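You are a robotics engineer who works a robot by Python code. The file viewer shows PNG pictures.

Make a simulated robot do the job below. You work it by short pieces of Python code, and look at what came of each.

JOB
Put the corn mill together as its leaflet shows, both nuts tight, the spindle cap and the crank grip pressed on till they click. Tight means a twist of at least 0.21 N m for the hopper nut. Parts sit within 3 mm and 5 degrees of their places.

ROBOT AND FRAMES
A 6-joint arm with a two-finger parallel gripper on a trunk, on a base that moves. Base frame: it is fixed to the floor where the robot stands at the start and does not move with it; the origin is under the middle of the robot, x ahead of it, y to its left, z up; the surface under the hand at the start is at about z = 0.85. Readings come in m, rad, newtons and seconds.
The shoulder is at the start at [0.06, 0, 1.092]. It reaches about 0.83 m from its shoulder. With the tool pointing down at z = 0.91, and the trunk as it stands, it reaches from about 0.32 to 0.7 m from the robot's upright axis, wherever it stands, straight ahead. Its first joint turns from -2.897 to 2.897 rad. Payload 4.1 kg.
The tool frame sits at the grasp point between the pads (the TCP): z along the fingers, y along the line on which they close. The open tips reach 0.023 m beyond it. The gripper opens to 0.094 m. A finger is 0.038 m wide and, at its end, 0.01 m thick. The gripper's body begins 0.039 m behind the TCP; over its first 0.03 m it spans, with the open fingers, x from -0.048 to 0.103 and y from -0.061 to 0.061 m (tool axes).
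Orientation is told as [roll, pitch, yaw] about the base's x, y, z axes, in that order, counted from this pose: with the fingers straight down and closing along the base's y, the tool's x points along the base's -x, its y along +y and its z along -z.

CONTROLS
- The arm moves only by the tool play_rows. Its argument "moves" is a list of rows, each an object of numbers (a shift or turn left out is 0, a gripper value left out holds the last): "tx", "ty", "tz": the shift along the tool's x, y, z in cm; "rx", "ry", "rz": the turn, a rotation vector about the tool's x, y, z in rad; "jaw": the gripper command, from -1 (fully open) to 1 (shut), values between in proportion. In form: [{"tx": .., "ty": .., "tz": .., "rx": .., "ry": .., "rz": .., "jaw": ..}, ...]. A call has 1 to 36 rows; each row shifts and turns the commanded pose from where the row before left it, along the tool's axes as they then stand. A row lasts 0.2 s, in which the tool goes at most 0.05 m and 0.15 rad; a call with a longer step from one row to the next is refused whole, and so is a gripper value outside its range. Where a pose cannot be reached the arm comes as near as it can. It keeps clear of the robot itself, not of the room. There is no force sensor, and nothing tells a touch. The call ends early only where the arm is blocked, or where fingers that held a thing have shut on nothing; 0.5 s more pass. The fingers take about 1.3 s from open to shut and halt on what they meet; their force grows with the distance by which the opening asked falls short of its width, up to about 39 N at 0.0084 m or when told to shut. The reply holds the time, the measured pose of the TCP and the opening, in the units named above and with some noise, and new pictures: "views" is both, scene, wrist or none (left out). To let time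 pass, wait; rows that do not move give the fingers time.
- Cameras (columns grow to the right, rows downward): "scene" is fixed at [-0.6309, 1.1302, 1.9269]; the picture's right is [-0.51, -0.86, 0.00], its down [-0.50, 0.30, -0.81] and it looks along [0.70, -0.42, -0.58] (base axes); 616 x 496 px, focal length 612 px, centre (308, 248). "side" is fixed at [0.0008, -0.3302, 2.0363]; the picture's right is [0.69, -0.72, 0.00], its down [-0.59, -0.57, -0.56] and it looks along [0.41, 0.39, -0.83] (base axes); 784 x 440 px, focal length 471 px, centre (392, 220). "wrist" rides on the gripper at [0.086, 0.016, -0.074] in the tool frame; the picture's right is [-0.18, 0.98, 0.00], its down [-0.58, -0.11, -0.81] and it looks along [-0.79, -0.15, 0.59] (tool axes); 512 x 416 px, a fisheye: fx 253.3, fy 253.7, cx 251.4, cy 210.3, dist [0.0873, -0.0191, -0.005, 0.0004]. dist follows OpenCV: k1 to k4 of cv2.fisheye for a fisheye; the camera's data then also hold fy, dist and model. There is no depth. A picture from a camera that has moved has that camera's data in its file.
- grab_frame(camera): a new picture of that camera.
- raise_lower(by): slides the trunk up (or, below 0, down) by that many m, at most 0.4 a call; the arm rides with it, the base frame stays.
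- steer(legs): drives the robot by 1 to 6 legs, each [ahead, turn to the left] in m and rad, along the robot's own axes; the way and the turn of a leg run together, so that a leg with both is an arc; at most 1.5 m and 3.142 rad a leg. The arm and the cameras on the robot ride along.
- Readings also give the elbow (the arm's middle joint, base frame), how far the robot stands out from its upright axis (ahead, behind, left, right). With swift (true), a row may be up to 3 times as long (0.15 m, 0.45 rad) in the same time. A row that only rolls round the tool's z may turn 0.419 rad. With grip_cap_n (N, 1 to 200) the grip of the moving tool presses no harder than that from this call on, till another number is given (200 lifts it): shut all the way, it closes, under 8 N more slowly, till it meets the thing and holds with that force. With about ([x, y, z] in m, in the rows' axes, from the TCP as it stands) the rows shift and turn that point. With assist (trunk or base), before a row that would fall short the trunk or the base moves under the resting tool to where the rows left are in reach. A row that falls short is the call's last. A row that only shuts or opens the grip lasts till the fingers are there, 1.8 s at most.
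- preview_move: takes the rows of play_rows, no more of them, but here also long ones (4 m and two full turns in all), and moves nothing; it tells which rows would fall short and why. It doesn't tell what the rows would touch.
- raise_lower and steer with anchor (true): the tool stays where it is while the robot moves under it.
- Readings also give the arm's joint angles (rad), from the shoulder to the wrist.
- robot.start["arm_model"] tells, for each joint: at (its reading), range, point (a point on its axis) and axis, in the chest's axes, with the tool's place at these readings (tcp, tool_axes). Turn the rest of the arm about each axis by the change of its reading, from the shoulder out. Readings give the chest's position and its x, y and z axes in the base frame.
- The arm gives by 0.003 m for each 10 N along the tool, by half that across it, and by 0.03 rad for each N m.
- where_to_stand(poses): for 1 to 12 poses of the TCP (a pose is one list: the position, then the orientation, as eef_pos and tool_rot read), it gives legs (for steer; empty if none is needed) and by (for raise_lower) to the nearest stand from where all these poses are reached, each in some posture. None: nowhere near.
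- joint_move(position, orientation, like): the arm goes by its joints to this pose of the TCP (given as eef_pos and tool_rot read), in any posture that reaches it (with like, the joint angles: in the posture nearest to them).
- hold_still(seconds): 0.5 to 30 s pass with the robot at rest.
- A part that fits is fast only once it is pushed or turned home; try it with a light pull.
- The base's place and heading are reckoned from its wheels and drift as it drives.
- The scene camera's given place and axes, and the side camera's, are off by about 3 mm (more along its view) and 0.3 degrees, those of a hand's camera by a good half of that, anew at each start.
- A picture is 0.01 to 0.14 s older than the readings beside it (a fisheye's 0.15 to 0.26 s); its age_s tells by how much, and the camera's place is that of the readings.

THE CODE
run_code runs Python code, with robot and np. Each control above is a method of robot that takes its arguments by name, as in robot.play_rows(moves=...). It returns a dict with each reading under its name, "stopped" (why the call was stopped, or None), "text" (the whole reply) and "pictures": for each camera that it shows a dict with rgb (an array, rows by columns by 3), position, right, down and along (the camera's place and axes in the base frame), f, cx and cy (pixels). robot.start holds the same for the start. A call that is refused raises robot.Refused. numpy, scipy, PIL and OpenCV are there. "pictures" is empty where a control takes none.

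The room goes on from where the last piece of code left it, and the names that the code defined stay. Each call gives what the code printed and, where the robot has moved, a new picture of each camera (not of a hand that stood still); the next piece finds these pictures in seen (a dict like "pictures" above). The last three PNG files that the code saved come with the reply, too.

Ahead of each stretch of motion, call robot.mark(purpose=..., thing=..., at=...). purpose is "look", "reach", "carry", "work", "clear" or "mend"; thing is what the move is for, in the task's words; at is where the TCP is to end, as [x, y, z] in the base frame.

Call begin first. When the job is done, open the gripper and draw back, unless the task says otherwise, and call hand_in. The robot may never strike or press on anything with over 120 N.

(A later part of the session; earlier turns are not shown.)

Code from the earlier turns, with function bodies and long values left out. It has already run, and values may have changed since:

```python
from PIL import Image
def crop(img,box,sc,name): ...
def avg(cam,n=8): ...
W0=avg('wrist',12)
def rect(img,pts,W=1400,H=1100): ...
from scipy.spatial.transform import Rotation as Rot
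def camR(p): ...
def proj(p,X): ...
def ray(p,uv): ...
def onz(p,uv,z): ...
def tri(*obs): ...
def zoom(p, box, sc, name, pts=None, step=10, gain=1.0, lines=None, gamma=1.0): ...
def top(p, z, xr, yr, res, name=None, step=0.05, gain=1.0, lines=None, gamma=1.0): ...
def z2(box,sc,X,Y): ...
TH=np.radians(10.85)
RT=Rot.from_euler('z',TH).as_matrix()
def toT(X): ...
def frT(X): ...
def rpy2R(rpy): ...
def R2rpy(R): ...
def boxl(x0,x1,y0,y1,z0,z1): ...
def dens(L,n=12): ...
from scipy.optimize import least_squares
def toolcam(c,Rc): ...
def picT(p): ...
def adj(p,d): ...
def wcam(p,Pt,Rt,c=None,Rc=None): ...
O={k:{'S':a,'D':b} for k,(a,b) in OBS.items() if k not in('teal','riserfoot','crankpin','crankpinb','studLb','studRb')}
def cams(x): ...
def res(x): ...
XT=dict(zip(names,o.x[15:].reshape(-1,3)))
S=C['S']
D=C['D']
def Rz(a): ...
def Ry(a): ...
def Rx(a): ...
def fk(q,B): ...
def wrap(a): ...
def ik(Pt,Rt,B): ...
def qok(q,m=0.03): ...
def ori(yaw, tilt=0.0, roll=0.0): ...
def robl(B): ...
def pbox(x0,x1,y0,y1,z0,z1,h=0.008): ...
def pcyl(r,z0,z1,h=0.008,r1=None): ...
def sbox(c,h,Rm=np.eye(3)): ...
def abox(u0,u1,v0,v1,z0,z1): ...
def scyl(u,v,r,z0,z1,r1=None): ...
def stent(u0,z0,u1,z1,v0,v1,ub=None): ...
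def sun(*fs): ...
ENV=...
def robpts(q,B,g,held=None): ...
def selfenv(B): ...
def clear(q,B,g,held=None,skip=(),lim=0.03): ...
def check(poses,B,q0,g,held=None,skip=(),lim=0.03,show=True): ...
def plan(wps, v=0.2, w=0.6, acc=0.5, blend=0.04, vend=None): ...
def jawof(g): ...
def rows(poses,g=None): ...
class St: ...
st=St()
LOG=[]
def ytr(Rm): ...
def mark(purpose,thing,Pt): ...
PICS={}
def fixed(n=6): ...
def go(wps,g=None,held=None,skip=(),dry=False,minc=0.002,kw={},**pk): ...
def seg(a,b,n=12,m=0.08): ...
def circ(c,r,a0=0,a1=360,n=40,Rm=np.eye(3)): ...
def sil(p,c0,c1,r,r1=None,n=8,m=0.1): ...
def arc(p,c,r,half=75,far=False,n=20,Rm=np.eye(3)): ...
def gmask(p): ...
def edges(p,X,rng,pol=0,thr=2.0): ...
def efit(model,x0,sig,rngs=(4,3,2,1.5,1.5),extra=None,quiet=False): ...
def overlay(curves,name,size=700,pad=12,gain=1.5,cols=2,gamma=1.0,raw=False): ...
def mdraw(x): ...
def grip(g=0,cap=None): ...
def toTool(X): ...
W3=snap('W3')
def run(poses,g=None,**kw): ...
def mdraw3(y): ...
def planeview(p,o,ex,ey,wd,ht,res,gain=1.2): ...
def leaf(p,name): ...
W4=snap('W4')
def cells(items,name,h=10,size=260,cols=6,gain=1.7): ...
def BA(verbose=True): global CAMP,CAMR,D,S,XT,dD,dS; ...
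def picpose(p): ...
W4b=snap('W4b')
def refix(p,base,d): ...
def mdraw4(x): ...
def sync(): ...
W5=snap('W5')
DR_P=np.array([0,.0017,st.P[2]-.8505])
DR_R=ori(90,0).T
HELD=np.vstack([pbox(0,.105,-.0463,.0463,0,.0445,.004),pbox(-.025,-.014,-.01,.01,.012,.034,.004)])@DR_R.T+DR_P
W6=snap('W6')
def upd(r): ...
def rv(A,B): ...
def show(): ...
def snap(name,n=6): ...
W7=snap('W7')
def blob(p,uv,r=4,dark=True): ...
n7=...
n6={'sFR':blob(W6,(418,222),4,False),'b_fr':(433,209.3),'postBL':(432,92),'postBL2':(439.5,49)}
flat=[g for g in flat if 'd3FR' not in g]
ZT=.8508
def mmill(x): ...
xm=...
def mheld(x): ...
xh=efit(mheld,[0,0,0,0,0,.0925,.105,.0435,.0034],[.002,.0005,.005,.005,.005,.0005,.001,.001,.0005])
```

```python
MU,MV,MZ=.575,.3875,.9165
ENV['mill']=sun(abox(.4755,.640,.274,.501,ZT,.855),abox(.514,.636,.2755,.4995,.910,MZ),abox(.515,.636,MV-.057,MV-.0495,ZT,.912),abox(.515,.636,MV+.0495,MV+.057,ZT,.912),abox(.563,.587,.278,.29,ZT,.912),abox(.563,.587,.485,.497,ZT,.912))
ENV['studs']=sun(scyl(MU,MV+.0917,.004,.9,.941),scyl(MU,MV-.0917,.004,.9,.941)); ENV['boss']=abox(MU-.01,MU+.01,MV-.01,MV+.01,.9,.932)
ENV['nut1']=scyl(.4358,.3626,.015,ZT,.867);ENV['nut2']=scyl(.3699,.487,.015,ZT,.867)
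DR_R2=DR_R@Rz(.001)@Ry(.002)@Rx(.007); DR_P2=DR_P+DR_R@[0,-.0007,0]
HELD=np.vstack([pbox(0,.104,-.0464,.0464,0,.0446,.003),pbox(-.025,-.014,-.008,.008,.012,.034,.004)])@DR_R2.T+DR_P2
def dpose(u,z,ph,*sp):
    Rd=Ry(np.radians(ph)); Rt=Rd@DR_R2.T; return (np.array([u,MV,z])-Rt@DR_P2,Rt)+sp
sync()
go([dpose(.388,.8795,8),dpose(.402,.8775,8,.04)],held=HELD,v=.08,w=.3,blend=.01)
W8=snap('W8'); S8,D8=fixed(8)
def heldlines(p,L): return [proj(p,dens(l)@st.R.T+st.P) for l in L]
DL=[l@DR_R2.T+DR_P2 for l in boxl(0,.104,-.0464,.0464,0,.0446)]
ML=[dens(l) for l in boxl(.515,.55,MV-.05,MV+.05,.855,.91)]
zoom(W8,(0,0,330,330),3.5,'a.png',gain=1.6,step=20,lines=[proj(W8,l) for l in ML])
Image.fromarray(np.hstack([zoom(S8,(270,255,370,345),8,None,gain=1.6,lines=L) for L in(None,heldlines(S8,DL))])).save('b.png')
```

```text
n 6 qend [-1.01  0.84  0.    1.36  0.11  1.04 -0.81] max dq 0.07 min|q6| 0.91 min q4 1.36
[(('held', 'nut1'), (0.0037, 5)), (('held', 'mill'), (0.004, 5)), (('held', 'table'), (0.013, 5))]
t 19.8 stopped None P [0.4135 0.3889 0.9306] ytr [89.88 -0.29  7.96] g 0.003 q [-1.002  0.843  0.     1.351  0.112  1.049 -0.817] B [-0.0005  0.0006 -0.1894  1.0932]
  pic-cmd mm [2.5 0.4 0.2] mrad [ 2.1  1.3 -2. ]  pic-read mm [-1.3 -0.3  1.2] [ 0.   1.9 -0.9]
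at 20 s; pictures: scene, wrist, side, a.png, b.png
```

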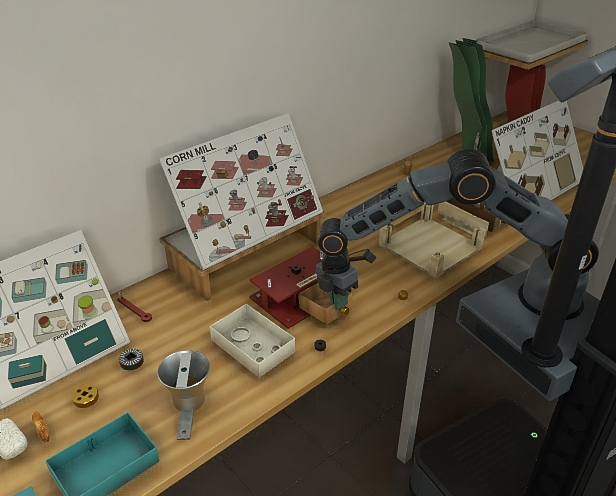

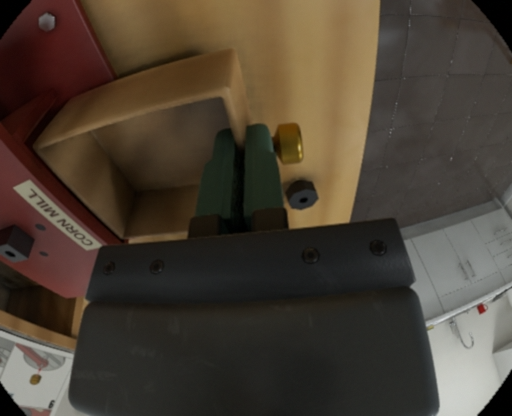

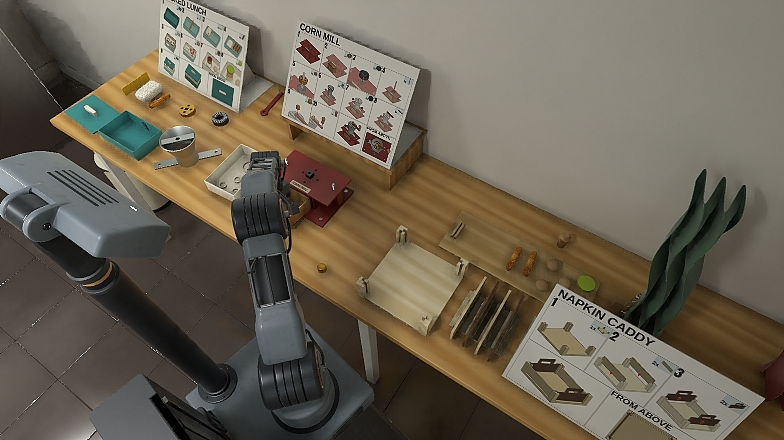

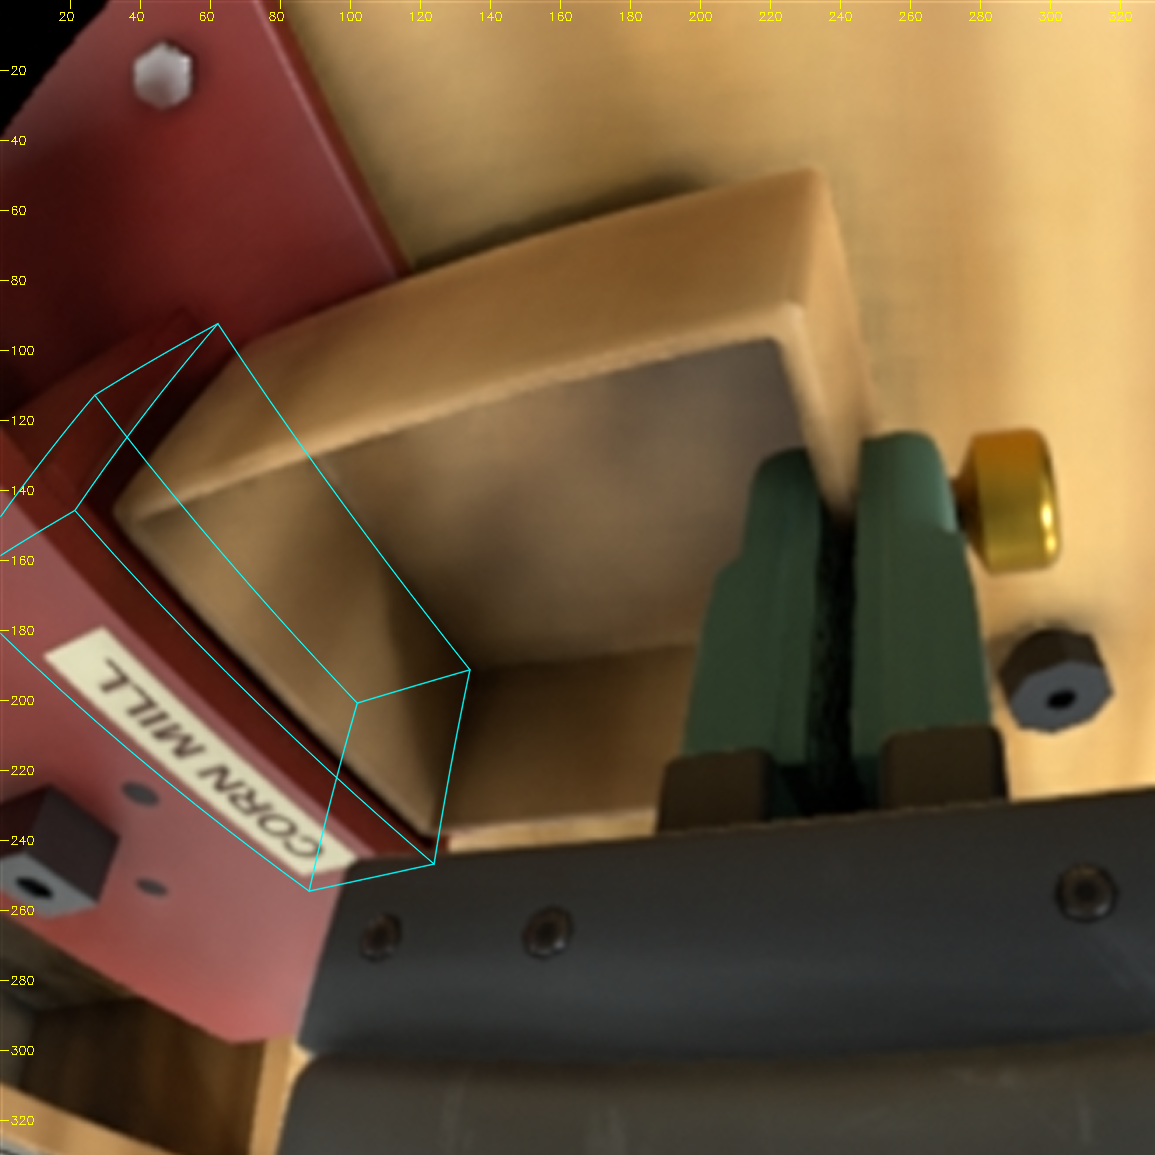

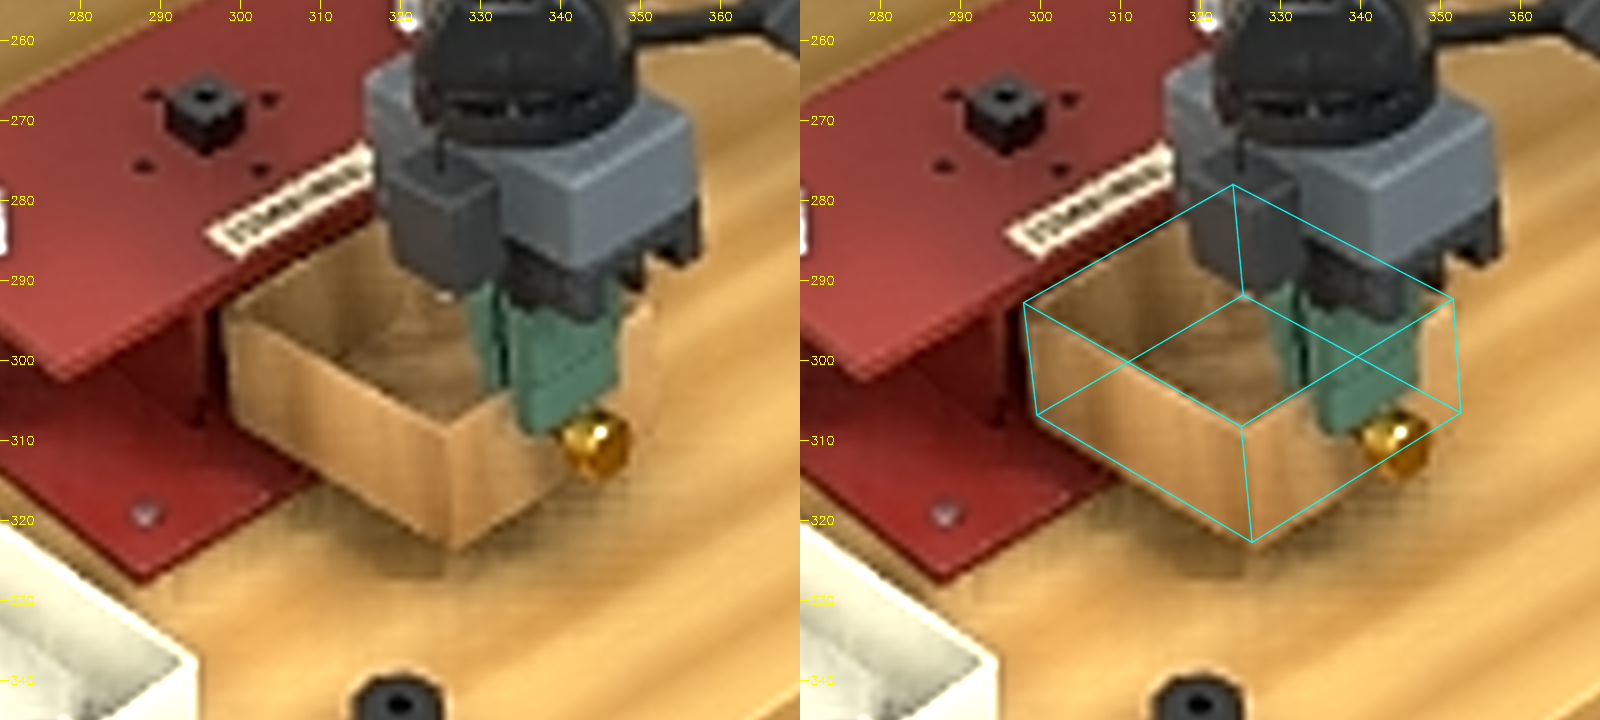

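```python
BODYC=pbox(-.048,-.025,-.021,.021,-.095,-.052,.005)
sync()
go([dpose(.435,.8722,7.5),dpose(.457,.8692,6.8),dpose(.485,.8560,0)],held=HELD,v=.05,w=.15,blend=.006,minc=0)
W9=snap('W9'); S9,D9=fixed(6)
zoom(W9,(0,0,400,330),3,'a.png',gain=1.6,step=20)
Image.fromarray(np.hstack([zoom(S9,(260,245,360,345),8,None,gain=1.6,lines=L) for L in(None,heldlines(S9,DL))])).save('b.png')
```

```text
n 11 qend [-0.94  0.99  0.    1.14 -0.01  1.02 -0.81] max dq 0.04 min|q6| 1.02 min q4 1.14
[(('held', 'boss'), (-0.0014, 8)), (('held', 'mill'), (0.001, 10)), (('held', 'nut1'), (0.0031, 5)), (('held', 'table'), (0.006, 10)), (('fing', 'mill'), (0.0114, 10)), (('fing', 'nut1'), (0.0296, 8))]
Traceback (most recent call last):
  File "code32", line 4, in <module>
    go([dpose(.435,.8722,7.5),dpose(.457,.8692,6.8),dpose(.485,.8560,0)],held=HELD,v=.05,w=.15,blend=.006,minc=0)
    ~~^^^^^^^^^^^^^^^^^^^^^^^^^^^^^^^^^^^^^^^^^^^^^^^^^^^^^^^^^^^^^^^^^^^^^^^^^^^^^^^^^^^^^^^^^^^^^^^^^^^^^^^^^^^
  File "code17", line 14, in go
    assert ok and all(d[0]>=minc for d in worst.values()),'check failed'
           ^^^^^^^^^^^^^^^^^^^^^^^^^^^^^^^^^^^^^^^^^^^^^^
AssertionError: check failed
at 20 s; pictures: none, as the robot has not moved
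```

```python
ENV['boss']=abox(MU-.01,MU+.01,MV-.01,MV+.01,.912,.932)
go([dpose(.435,.8722,7.5),dpose(.457,.8692,6.8),dpose(.485,.8560,0)],held=HELD,v=.05,w=.15,blend=.006,minc=0)
W9=snap('W9'); S9,D9=fixed(6)
zoom(W9,(0,0,400,330),3,'a.png',gain=1.6,step=20)
Image.fromarray(np.hstack([zoom(S9,(260,245,360,345),8,None,gain=1.6,lines=L) for L in(None,heldlines(S9,DL))])).save('b.png')
```

```text
n 11 qend [-0.94  0.99  0.    1.14 -0.01  1.02 -0.81] max dq 0.04 min|q6| 1.02 min q4 1.14
[(('held', 'mill'), (0.001, 10)), (('held', 'nut1'), (0.0031, 5)), (('held', 'table'), (0.006, 10)), (('held', 'boss'), (0.0103, 7)), (('fing', 'mill'), (0.0114, 10)), (('fing', 'nut1'), (0.0296, 8))]
t 22.2 stopped None P [0.4843 0.3873 0.912 ] ytr [89.81 -0.12 -0.2 ] g 0.003 q [-0.942  0.981  0.     1.14  -0.007  1.019 -0.812] B [-0.0008  0.0005 -0.1894  1.0933]
  pic-cmd mm [-2.3 -1.3  2.4] mrad [ 4.9 -1.6 -2.4]  pic-read mm [-3.  -1.1 -1.3] [ 1.9  1.4 -1.2]
at 22 s; pictures: scene, wrist, side, a.png, b.png
```

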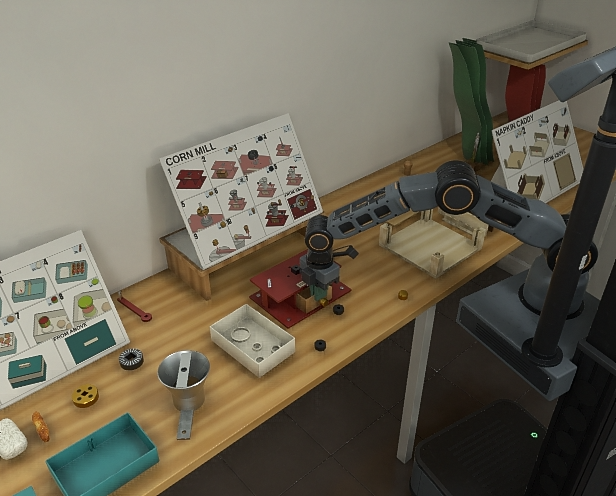

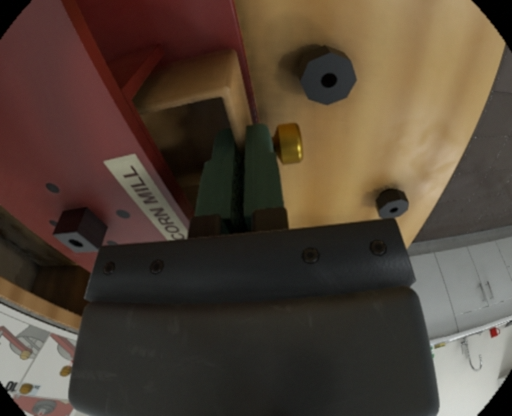

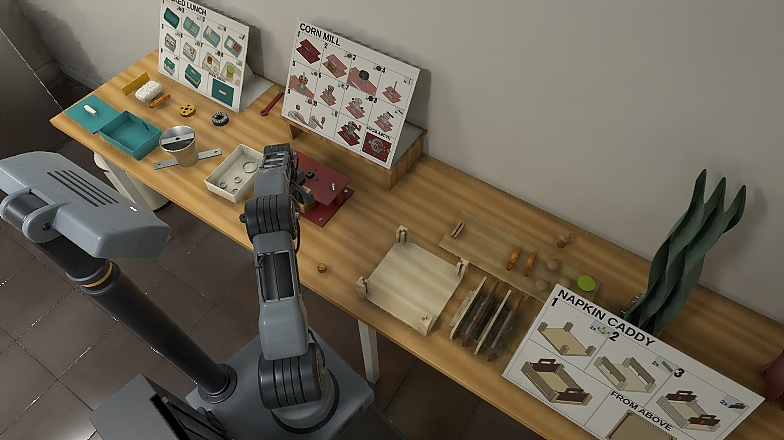

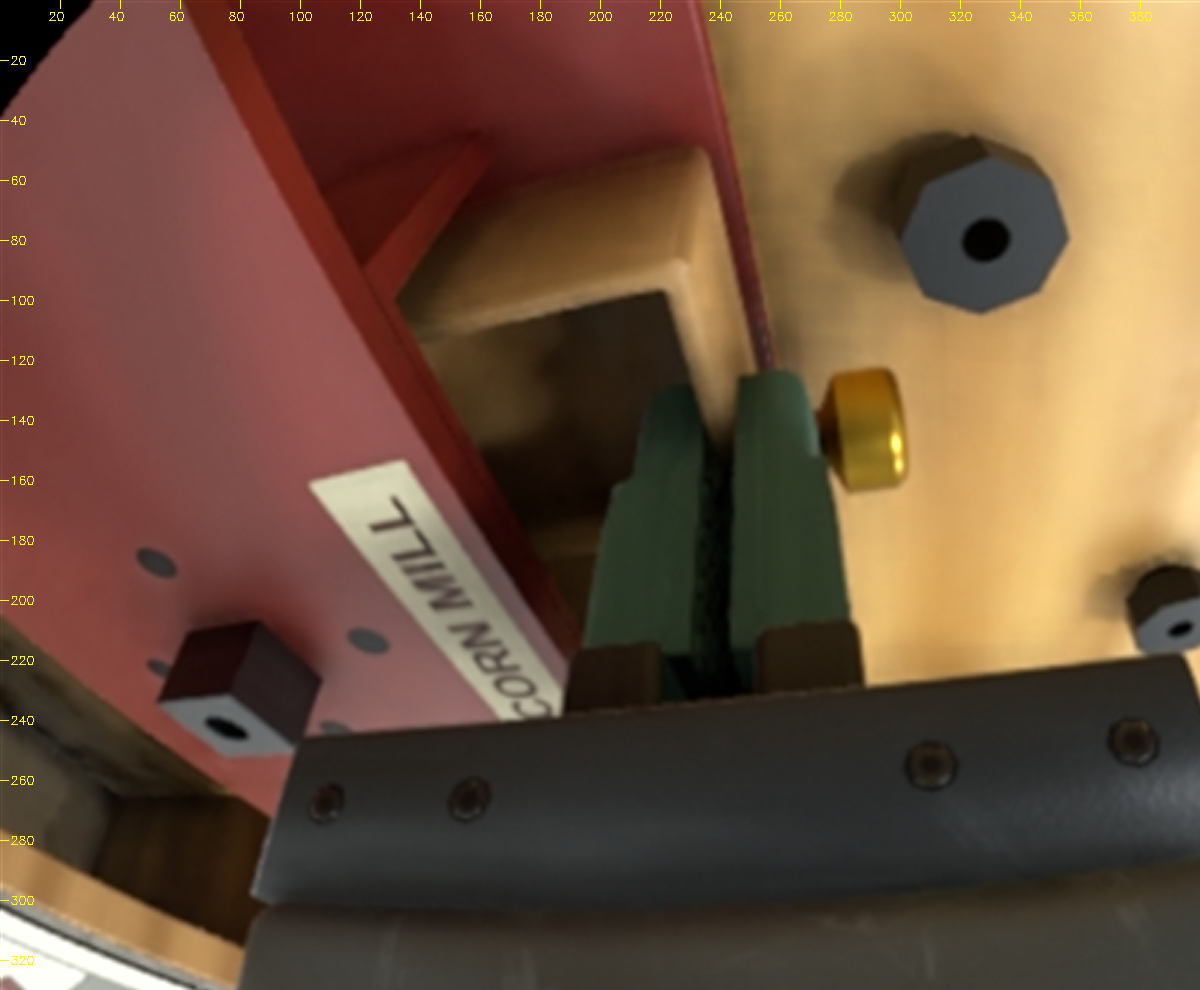

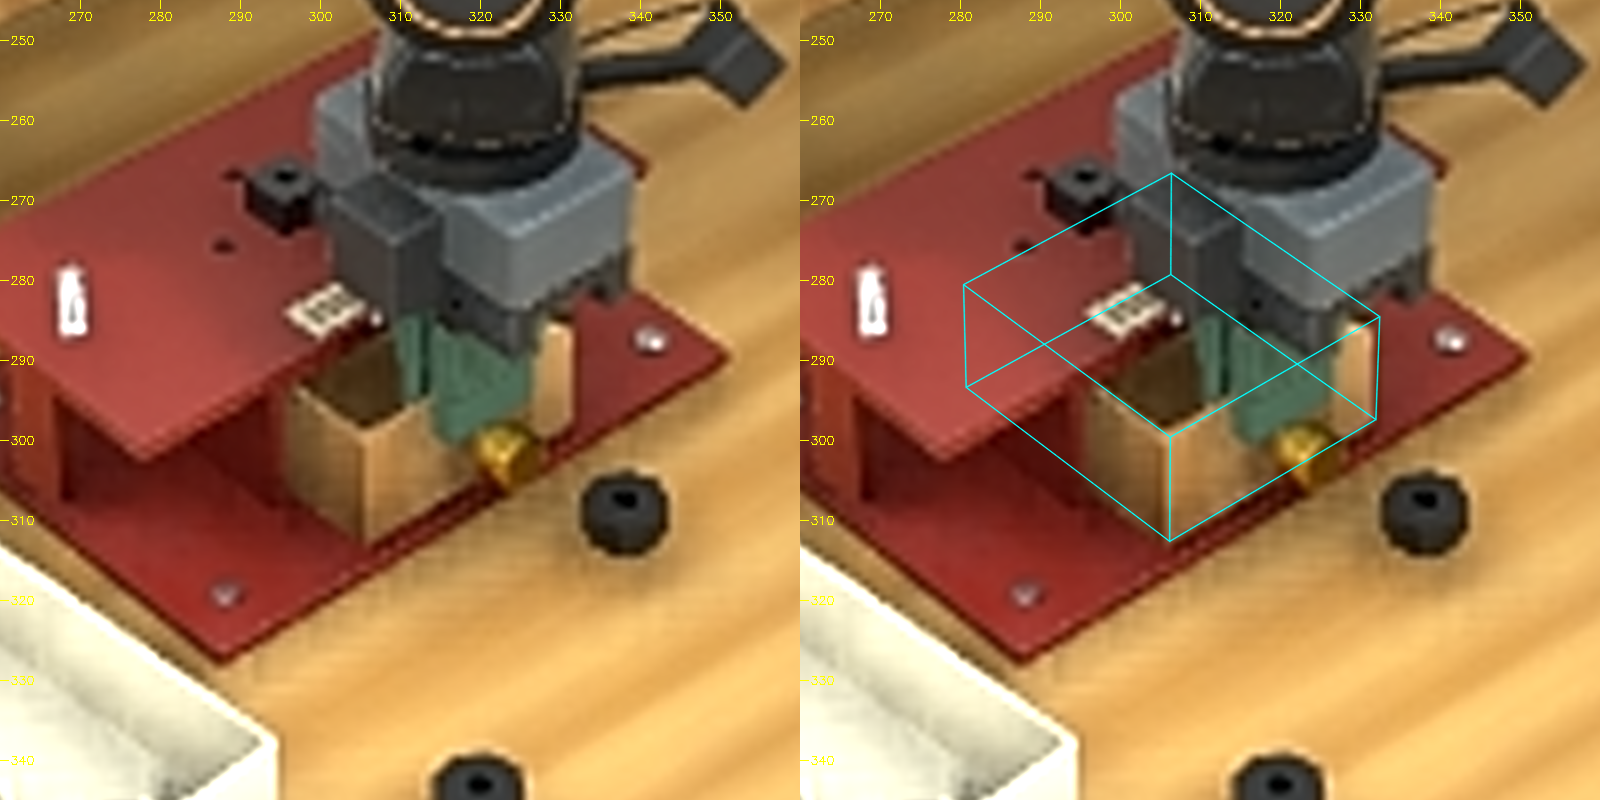

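```python
n8={'sFR':(46.5,22.3),'hF':blob(W8,(40,226.7),6,'gb'),'hL':blob(W8,(43.5,253.3),5,'gb'),'boss':blob(W8,(9.7,253),6),'nut2':blob(W8,(303,199.7),5),'top_bl':(66,297.5),'labFR':(29.5,179),'labBR':(12.5,187.2)}
n9={'hF':blob(W9,(122.7,213.5),8,'gb'),'hR':blob(W9,(52,187.7),8,'gb'),'boss':blob(W9,(75.7,242.7),8),'nut2':blob(W9,(393.5,209.7),5),'nut1':blob(W9,(328.7,80),10),'labFR':(135,153),'labBR':(102.7,160.7)}
def pnp(p,ob,P_,R_,sp=.01,sr=.02):
    ks=[k for k in ob if k in XT]; X=np.array([XT[k] for k in ks]); uv=np.array([ob[k] for k in ks])
    f=lambda d:np.r_[(proj(wcam(p,P_+d[:3],Rot.from_rotvec(d[3:]).as_matrix()@R_),X)-uv).ravel()/.3,d[:3]/sp,d[3:]/sr]
    o=least_squares(f,np.zeros(6),x_scale=.001); return np.round(o.x*1000,1),np.round(f(np.zeros(6))[:-6]*.3,1),np.round(o.fun[:-6]*.3,1)
for p,ob in((W7,n7),(W8,n8),(W9,n9)):
    print('pic ',*pnp(p,ob,p['P'],p['R'],.002,.003)); print('read',*pnp(p,ob,p['rP'],p['rR'],.002,.003)); f=fk(p['q'],p['B']); print('fk  ',*pnp(p,ob,f['P'],f['R'],.002,.003))
print(LOG[-1]['text'])
```

```text
pic  [-0.  -0.1  0.3 -0.9  0.8  0.2] [-0.1 -0.1 -0.1  0.1 -0.2  0.1 -0.1  0.1 -0.1  0.1  0.1 -0.2] [ 0.  -0.  -0.   0.  -0.1 -0.  -0.   0.1 -0.   0.   0.1 -0.1]
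read [-1.8 -1.8 -0.3 -1.7  1.9 -1.1] [ 1.1 -3.8  0.1 -2.4 -0.2 -2.7  0.  -2.  -0.2 -2.3  0.1 -1.8] [ 0.1 -0.1 -0.1  0.1 -0.1 -0.  -0.   0.1 -0.   0.   0.1 -0.3]
fk   [-1.7 -1.7 -1.4 -1.6  2.2 -1.2] [ 2.  -4.2  0.7 -3.5  0.5 -3.7  0.5 -3.   0.5 -3.4  0.4 -2.6] [ 0.1 -0.1 -0.   0.1 -0.1 -0.  -0.   0.1 -0.   0.   0.1 -0.2]
pic  [-3.4 -1.2  1.   0.3 -0.6 -0.7] [ 2.8 -4.1  1.2 -0.6  1.  -0.2  0.5 -0.4  4.1 -1.1  0.3  0.2] [ 0.2  0.3 -0.1  0.2 -0.   0.  -0.  -0.1  0.4 -0.4 -0.6 -0.1]
read [-4.6 -1.6  2.1  0.5  0.8 -1.5] [ 3.6 -5.6  1.5 -0.1  1.3  0.3  0.6  0.2  5.9 -0.6  0.6  0.6] [ 0.2  0.3 -0.1  0.2 -0.   0.  -0.  -0.1  0.5 -0.3 -0.6 -0.2]
fk   [-3.4 -1.5  0.3  0.2  0.  -1.1] [ 3.3 -5.   1.2 -1.9  1.  -1.4  0.5 -1.7  3.9 -1.9  0.2 -0.7] [ 0.2  0.3 -0.1  0.2 -0.   0.   0.  -0.1  0.4 -0.4 -0.6 -0.1]
pic  [-3.3  0.6  1.5  2.7  7.2  6.8] [5.3 2.2 4.9 1.8 4.8 1.9 6.  1.6 7.2 2.1] [-0.2  0.1  0.2 -0.  -0.1 -0.3  0.8 -0.2 -0.2  0.4]
read [-6.2 -0.5  0.1  3.7  9.   5.6] [ 9.5 -2.1  8.4 -3.1  8.  -2.   9.  -0.3 12.6 -1.3] [-0.2  0.   0.2 -0.  -0.1 -0.3  0.8 -0.2 -0.2  0.4]
fk   [-5.4 -1.  -1.1  3.5  8.9  5.9] [ 8.4 -4.5  7.8 -5.5  7.1 -4.5  7.9 -1.8 10.4 -3.2] [-0.2  0.   0.2 -0.  -0.1 -0.3  0.8 -0.2 -0.2  0.4]
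time_s: 22.2
eef_pos: [0.4055, 0.4732, 0.9133]
tool_rot: [-0.005, 0.004, 1.758]
grip_width: 0.003
joint angles: [-0.942, 0.981, 0.0, 1.14, -0.007, 1.019, -0.812]
elbow: [0.224, 0.2254, 1.2376]
joints allow a turn about the tool's z of: [3.665, -2.094]
trunk travel left (down, up): [-0.522, 0.068]
robot x, y, heading: [0.0003, 0.0032, -0.001]
stands out: [0.457, 0.255, 0.529, 0.268]
chest position: [-0.0009, 0.0003, 1.0933]
chest axes: [[1.0, 0.0, 0.0003], [0.0, 1.0, -0.0001], [-0.0003, 0.0001, 1.0]]
at 22 s; pictures: none, as the robot has not moved
```

```python
print(W9['age_s'], blob(avg('wrist',1),n9['nut1'],10), n9['nut1'])
def hold(t=0.5): upd(robot.hold_still(seconds=t)); show()
hold(); W10=snap('W10')
n10={k:blob(W10,n9[k],r,m) for k,r,m in(('hF',8,'gb'),('hR',8,'gb'),('boss',8,True),('nut2',5,True),('nut1',10,True))}; print(n9,n10)
p,ob=W10,n10
print('pic ',*pnp(p,ob,p['P'],p['R'],.002,.003)); print('read',*pnp(p,ob,p['rP'],p['rR'],.002,.003))
```

```text
0.25 (np.float64(328.48), np.float64(79.93)) (np.float64(328.5), np.float64(79.92))
t 22.7 stopped None P [0.4843 0.3872 0.912 ] ytr [89.84 -0.12 -0.26] g 0.003 q [-0.942  0.981  0.     1.141 -0.007  1.018 -0.812] B [-0.0008  0.0004 -0.1894  1.0932]
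  pic-cmd mm [-2.3 -1.4  2.4] mrad [ 4.9 -2.5 -1.7]  pic-read mm [-3.  -1.2 -1.3] [ 1.9  0.5 -0.6]
{'hF': (np.float64(122.5), np.float64(213.53)), 'hR': (np.float64(52.08), np.float64(187.53)), 'boss': (np.float64(75.53), np.float64(242.81)), 'nut2': (np.float64(393.43), np.float64(209.65)), 'nut1': (np.float64(328.5), np.float64(79.92)), 'labFR': (135, 153), 'labBR': (102.7, 160.7)} {'hF': (np.float64(127.07), np.float64(212.01)), 'hR': (np.float64(56.23), np.float64(185.38)), 'boss': (np.float64(79.4), np.float64(241.21)), 'nut2': (np.float64(397.48), np.float64(210.24)), 'nut1': (np.float64(334.88), np.float64(79.54))}
pic  [-0.3  0.9  1.5 -0.2  1.7  5.8] [0.8 3.6 0.9 3.8 1.  3.3 1.9 1.2 0.9 2.7] [-0.1  0.1  0.1 -0.  -0.2 -0.1  0.5 -0.4 -0.1  0.3]
read [-3.2 -0.3  0.2  0.5  2.8  5.2] [ 4.9 -0.5  4.3 -1.   4.1 -0.4  4.9 -0.9  6.2 -0.9] [-0.1  0.1  0.1 -0.1 -0.2 -0.1  0.5 -0.3 -0.1  0.3]
at 23 s; pictures: scene, wrist, side
```

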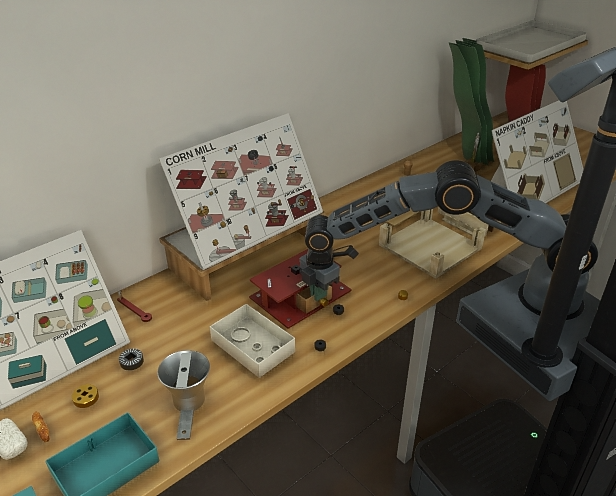

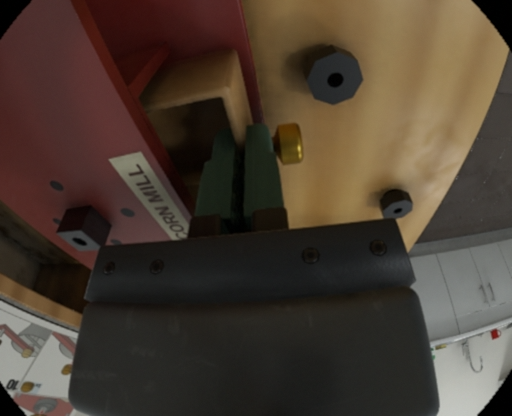

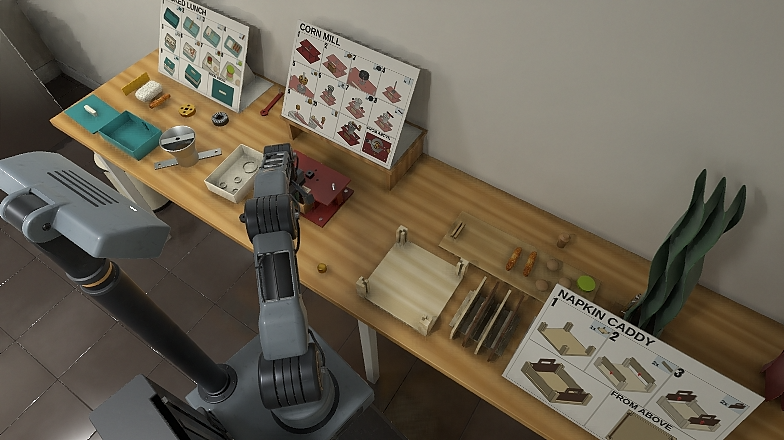

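```python
ey=XT['cornBR']-XT['cornTR']; ey/=np.linalg.norm(ey); ex=np.array([0,-1.,0])
o_=XT['picBR']-ex*.095-ey*.070
im=planeview(W3,o_,ex,ey,.10,.075,.0001,gain=1.6); Image.fromarray(im).save('a.png')
zoom(W5,(256,0,512,260),4,'b.png',gain=1.5,step=20)
```

```text
at 23 s; pictures: a.png, b.png
```

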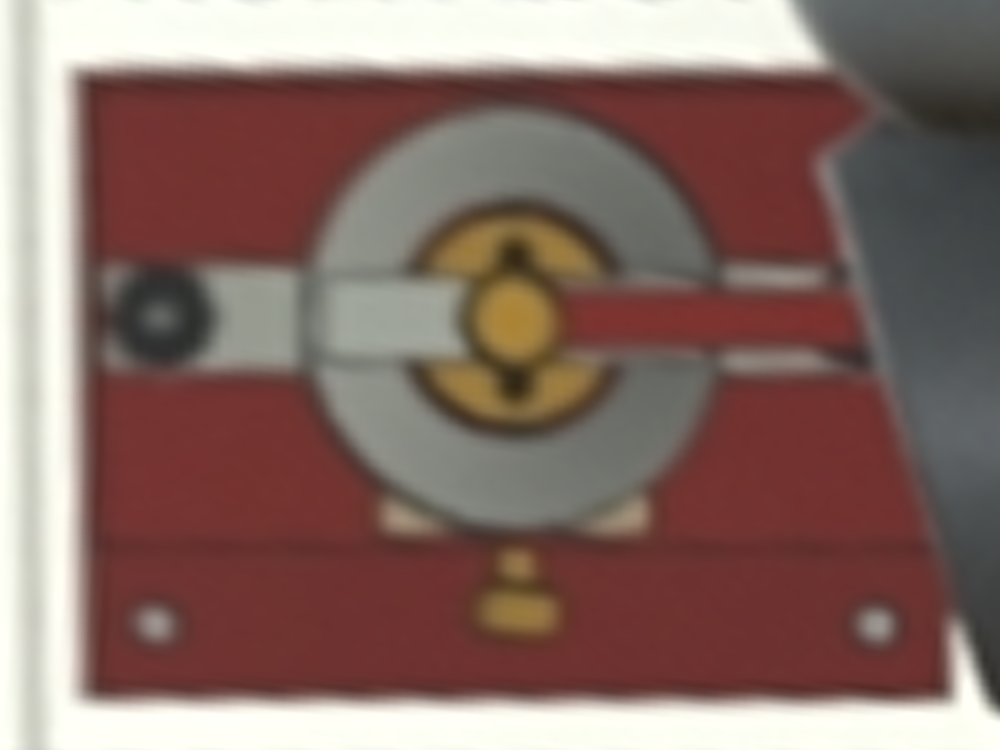

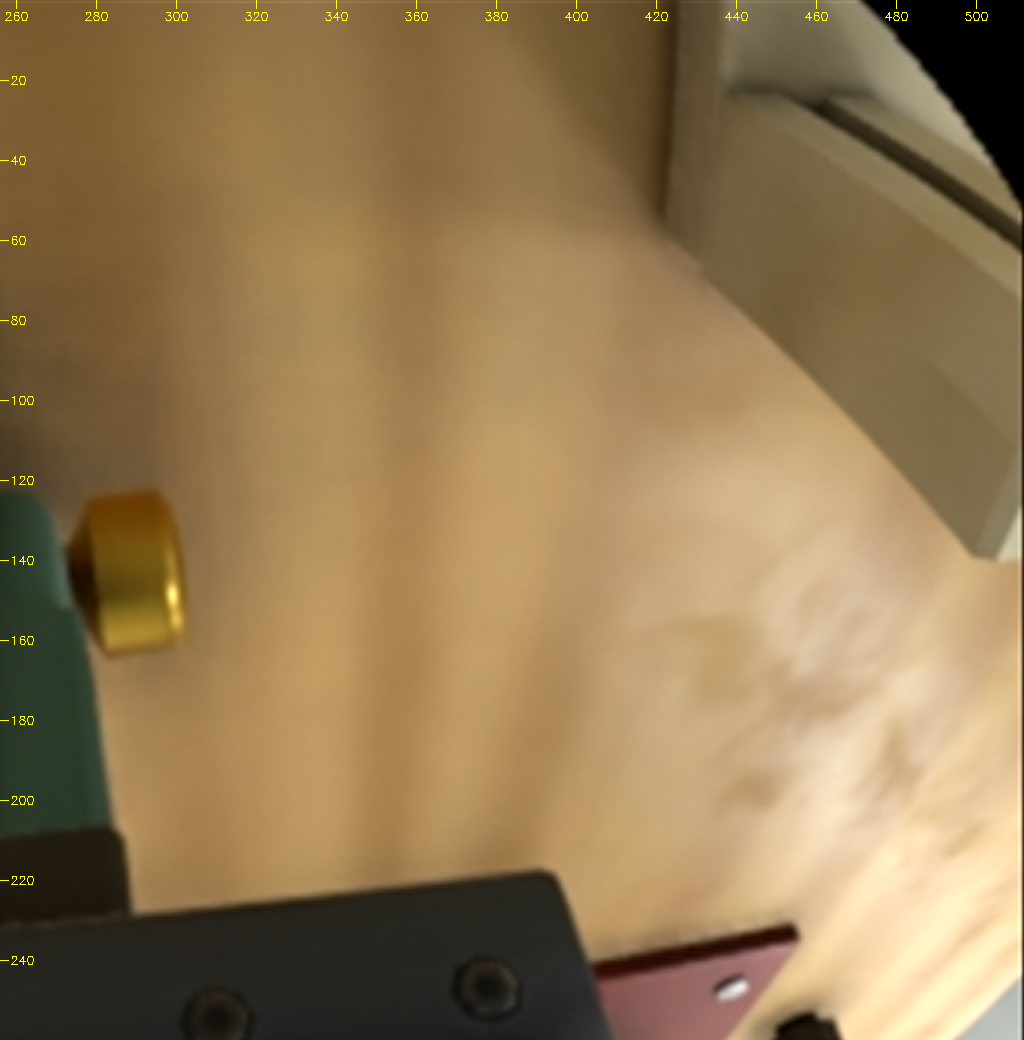

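```python
_snap=snap
def snap(name,n=6,wait=True):
    if wait: upd(robot.hold_still(seconds=0.5))
    return _snap(name,n)
sync(); Rd=ori(90,0)
ENV['drawer']=sun(abox(.483,.4864,MV-.046,MV+.046,.855,.8997),abox(.458,.469,MV-.01,MV+.01,.867,.889))
mark('work','drawer',[.476,MV,.897])
go([([.4855,MV+.0003,.9100],Rd)],skip=('drawer',),v=.03); grip(.0128); sync()
go([([.4850,MV,.932],Rd),([.450,MV,.932],Rd),([.432,MV,.912],Rd),([.434,MV,.897],Rd),([.4757,MV,.897],Rd,.04)],skip=('drawer',),v=.1,blend=[.008,.012,.008,.006])
W11=snap('W11'); S11,D11=fixed(6)
zoom(W11,(0,0,400,330),3,'a.png',gain=1.6,step=20)
zoom(S11,(260,245,360,345),8,'b.png',gain=1.6)
```

```text
n 2 qend [-0.94  0.98  0.    1.15  0.    1.01 -0.82] max dq 0.02 min|q6| 1.01 min q4 1.15
[(('fing', 'mill'), (0.0125, 1))]
t 23.0 stopped None P [0.4844 0.3874 0.9138] ytr [89.81 -0.16 -0.18] g 0.003 q [-0.942  0.986  0.     1.133 -0.007  1.023 -0.812] B [ 0.0003 -0.0003 -0.1894  1.0924]
  pic-cmd mm [-1.1 -0.4  3.8] mrad [-2.9 -3.1 -3.3]  pic-read mm [-3.2 -1.1  0.7] [ 1.1  1.9 -1.1]
t 23.8 stopped None P [0.4864 0.3893 0.9116] ytr [90.22 -0.07 -0.37] g 0.0127 q [-0.942  0.988  0.     1.133 -0.007  1.018 -0.819] B [ 0.0006 -0.0002 -0.1894  1.0923]
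  pic-cmd mm [0.9 1.5 1.6] mrad [-1.3 -6.5  3.8]  pic-read mm [-0.7 -0.3 -0.4] [-0.3  0.5 -1. ]
n 12 qend [-0.95  0.98  0.    1.2   0.    0.96 -0.81] max dq 0.09 min|q6| 0.89 min q4 1.15
[(('fing', 'mill'), (0.0067, 0)), (('fing', 'nut1'), (0.007, 9)), (('body', 'mill'), (0.0195, 11)), (('fing', 'table'), (0.024, 11))]
t 26.3 stopped None P [0.4717 0.3875 0.9149] ytr [89.72  0.77 -0.97] g 0.0115 q [-0.956  0.949  0.     1.203 -0.003  0.974 -0.798] B [-0.0031 -0.0034 -0.1894  1.0925]
  pic-cmd mm [-4.  -0.  17.9] mrad [ 13.5 -17.   -4.9]  pic-read mm [-2.  -0.5 -0.6] [ 3.5  2.  -1.6]
at 27 s; pictures: scene, wrist, side, a.png, b.png
```

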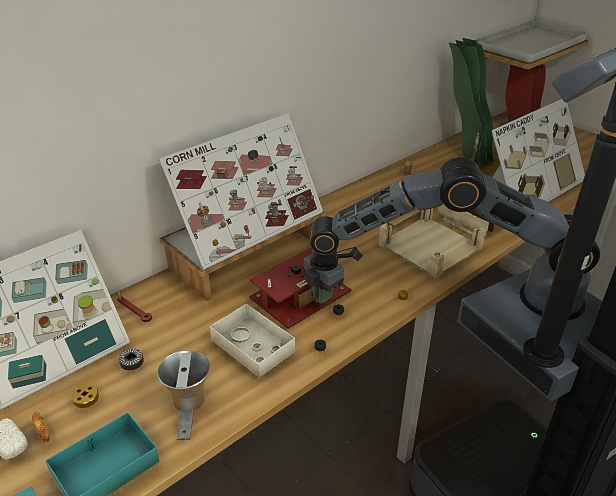

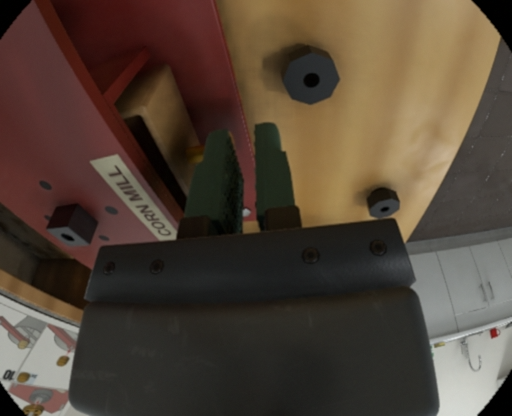

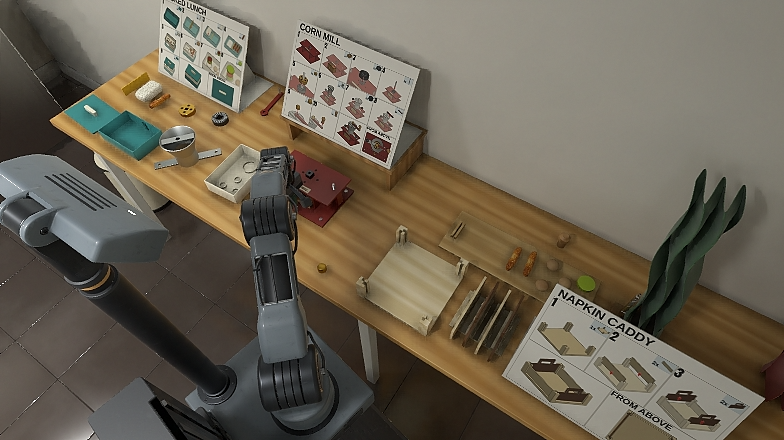

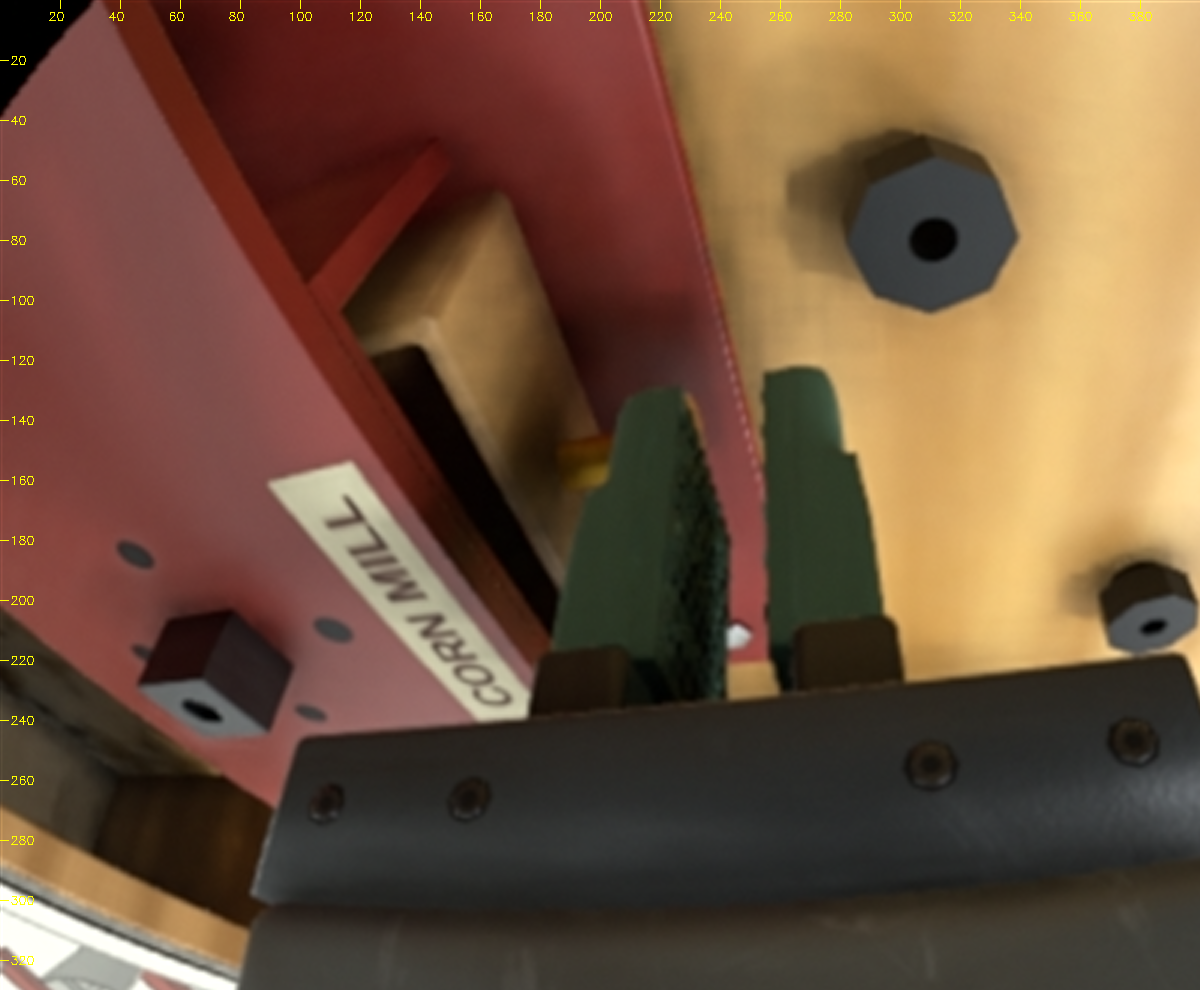

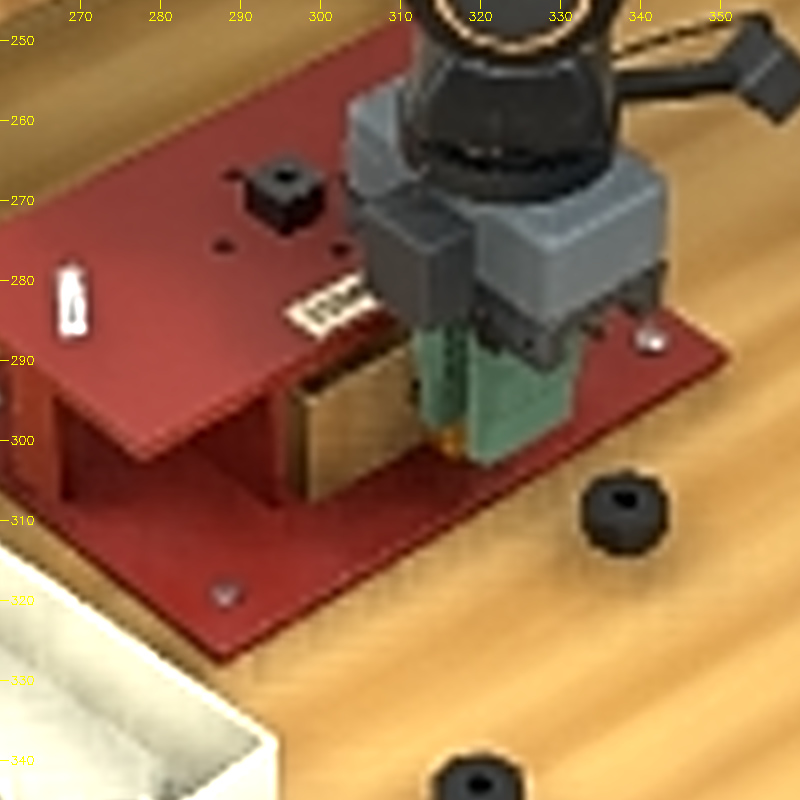

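```python
mark('mend','drawer',[.476,MV,.897])
go([([.4740,MV,.926],Rd)],skip=('drawer',),v=.06)
go([([.446,MV,.922],Rd)],skip=('drawer',),v=.08)
W12=snap('W12'); show(); S12,D12=fixed(6)
zoom(W12,(0,0,400,330),3,'a.png',gain=1.6,step=20)
zoom(S12,(260,245,360,345),8,'b.png',gain=1.6)
```

```text
n 5 qend [-0.96  0.94  0.    1.18  0.    1.02 -0.8 ] max dq 0.05 min|q6| 0.98 min q4 1.17
[(('fing', 'nut1'), (0.0123, 0)), (('fing', 'mill'), (0.0182, 0)), (('body', 'mill'), (0.0195, 0)), (('fing', 'table'), (0.024, 0))]
t 28.2 stopped None P [0.474  0.3861 0.9231] ytr [89.75 -0.12  0.4 ] g 0.0129 q [-0.953  0.937  0.     1.192  0.002  1.019 -0.805] B [-0.0002  0.0009 -0.1894  1.0926]
  pic-cmd mm [ 0.  -1.4 -2.9] mrad [-2.1  7.  -4.4]  pic-read mm [-2.5 -1.3 -0.8] [ 1.9  1.  -1.2]
n 4 qend [-0.99  0.87  0.    1.33  0.    0.94 -0.77] max dq 0.06 min|q6| 0.94 min q4 1.21
[(('fing', 'mill'), (0.0201, 0))]
t 29.3 stopped None P [0.447  0.3848 0.9192] ytr [89.83 -0.19  0.29] g 0.0129 q [-0.984  0.878  0.     1.318  0.002  0.951 -0.773] B [-0.0002  0.0007 -0.1894  1.0926]
  pic-cmd mm [ 1.  -2.7 -2.8] mrad [-3.3  5.1 -3. ]  pic-read mm [-2.1 -2.5  0.5] [ 0.7 -0.9  0.2]
t 29.8 stopped None P [0.4474 0.3849 0.9194] ytr [89.81 -0.18  0.32] g 0.0129 q [-0.984  0.88   0.     1.316  0.002  0.953 -0.773] B [-0.0002  0.0007 -0.1894  1.0926]
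  pic-cmd mm [ 1.4 -2.6 -2.6] mrad [-3.2  5.6 -3.3]  pic-read mm [-2.1 -2.4  0.5] [ 0.8 -0.4 -0.1]
at 30 s; pictures: scene, wrist, side, a.png, b.png
```

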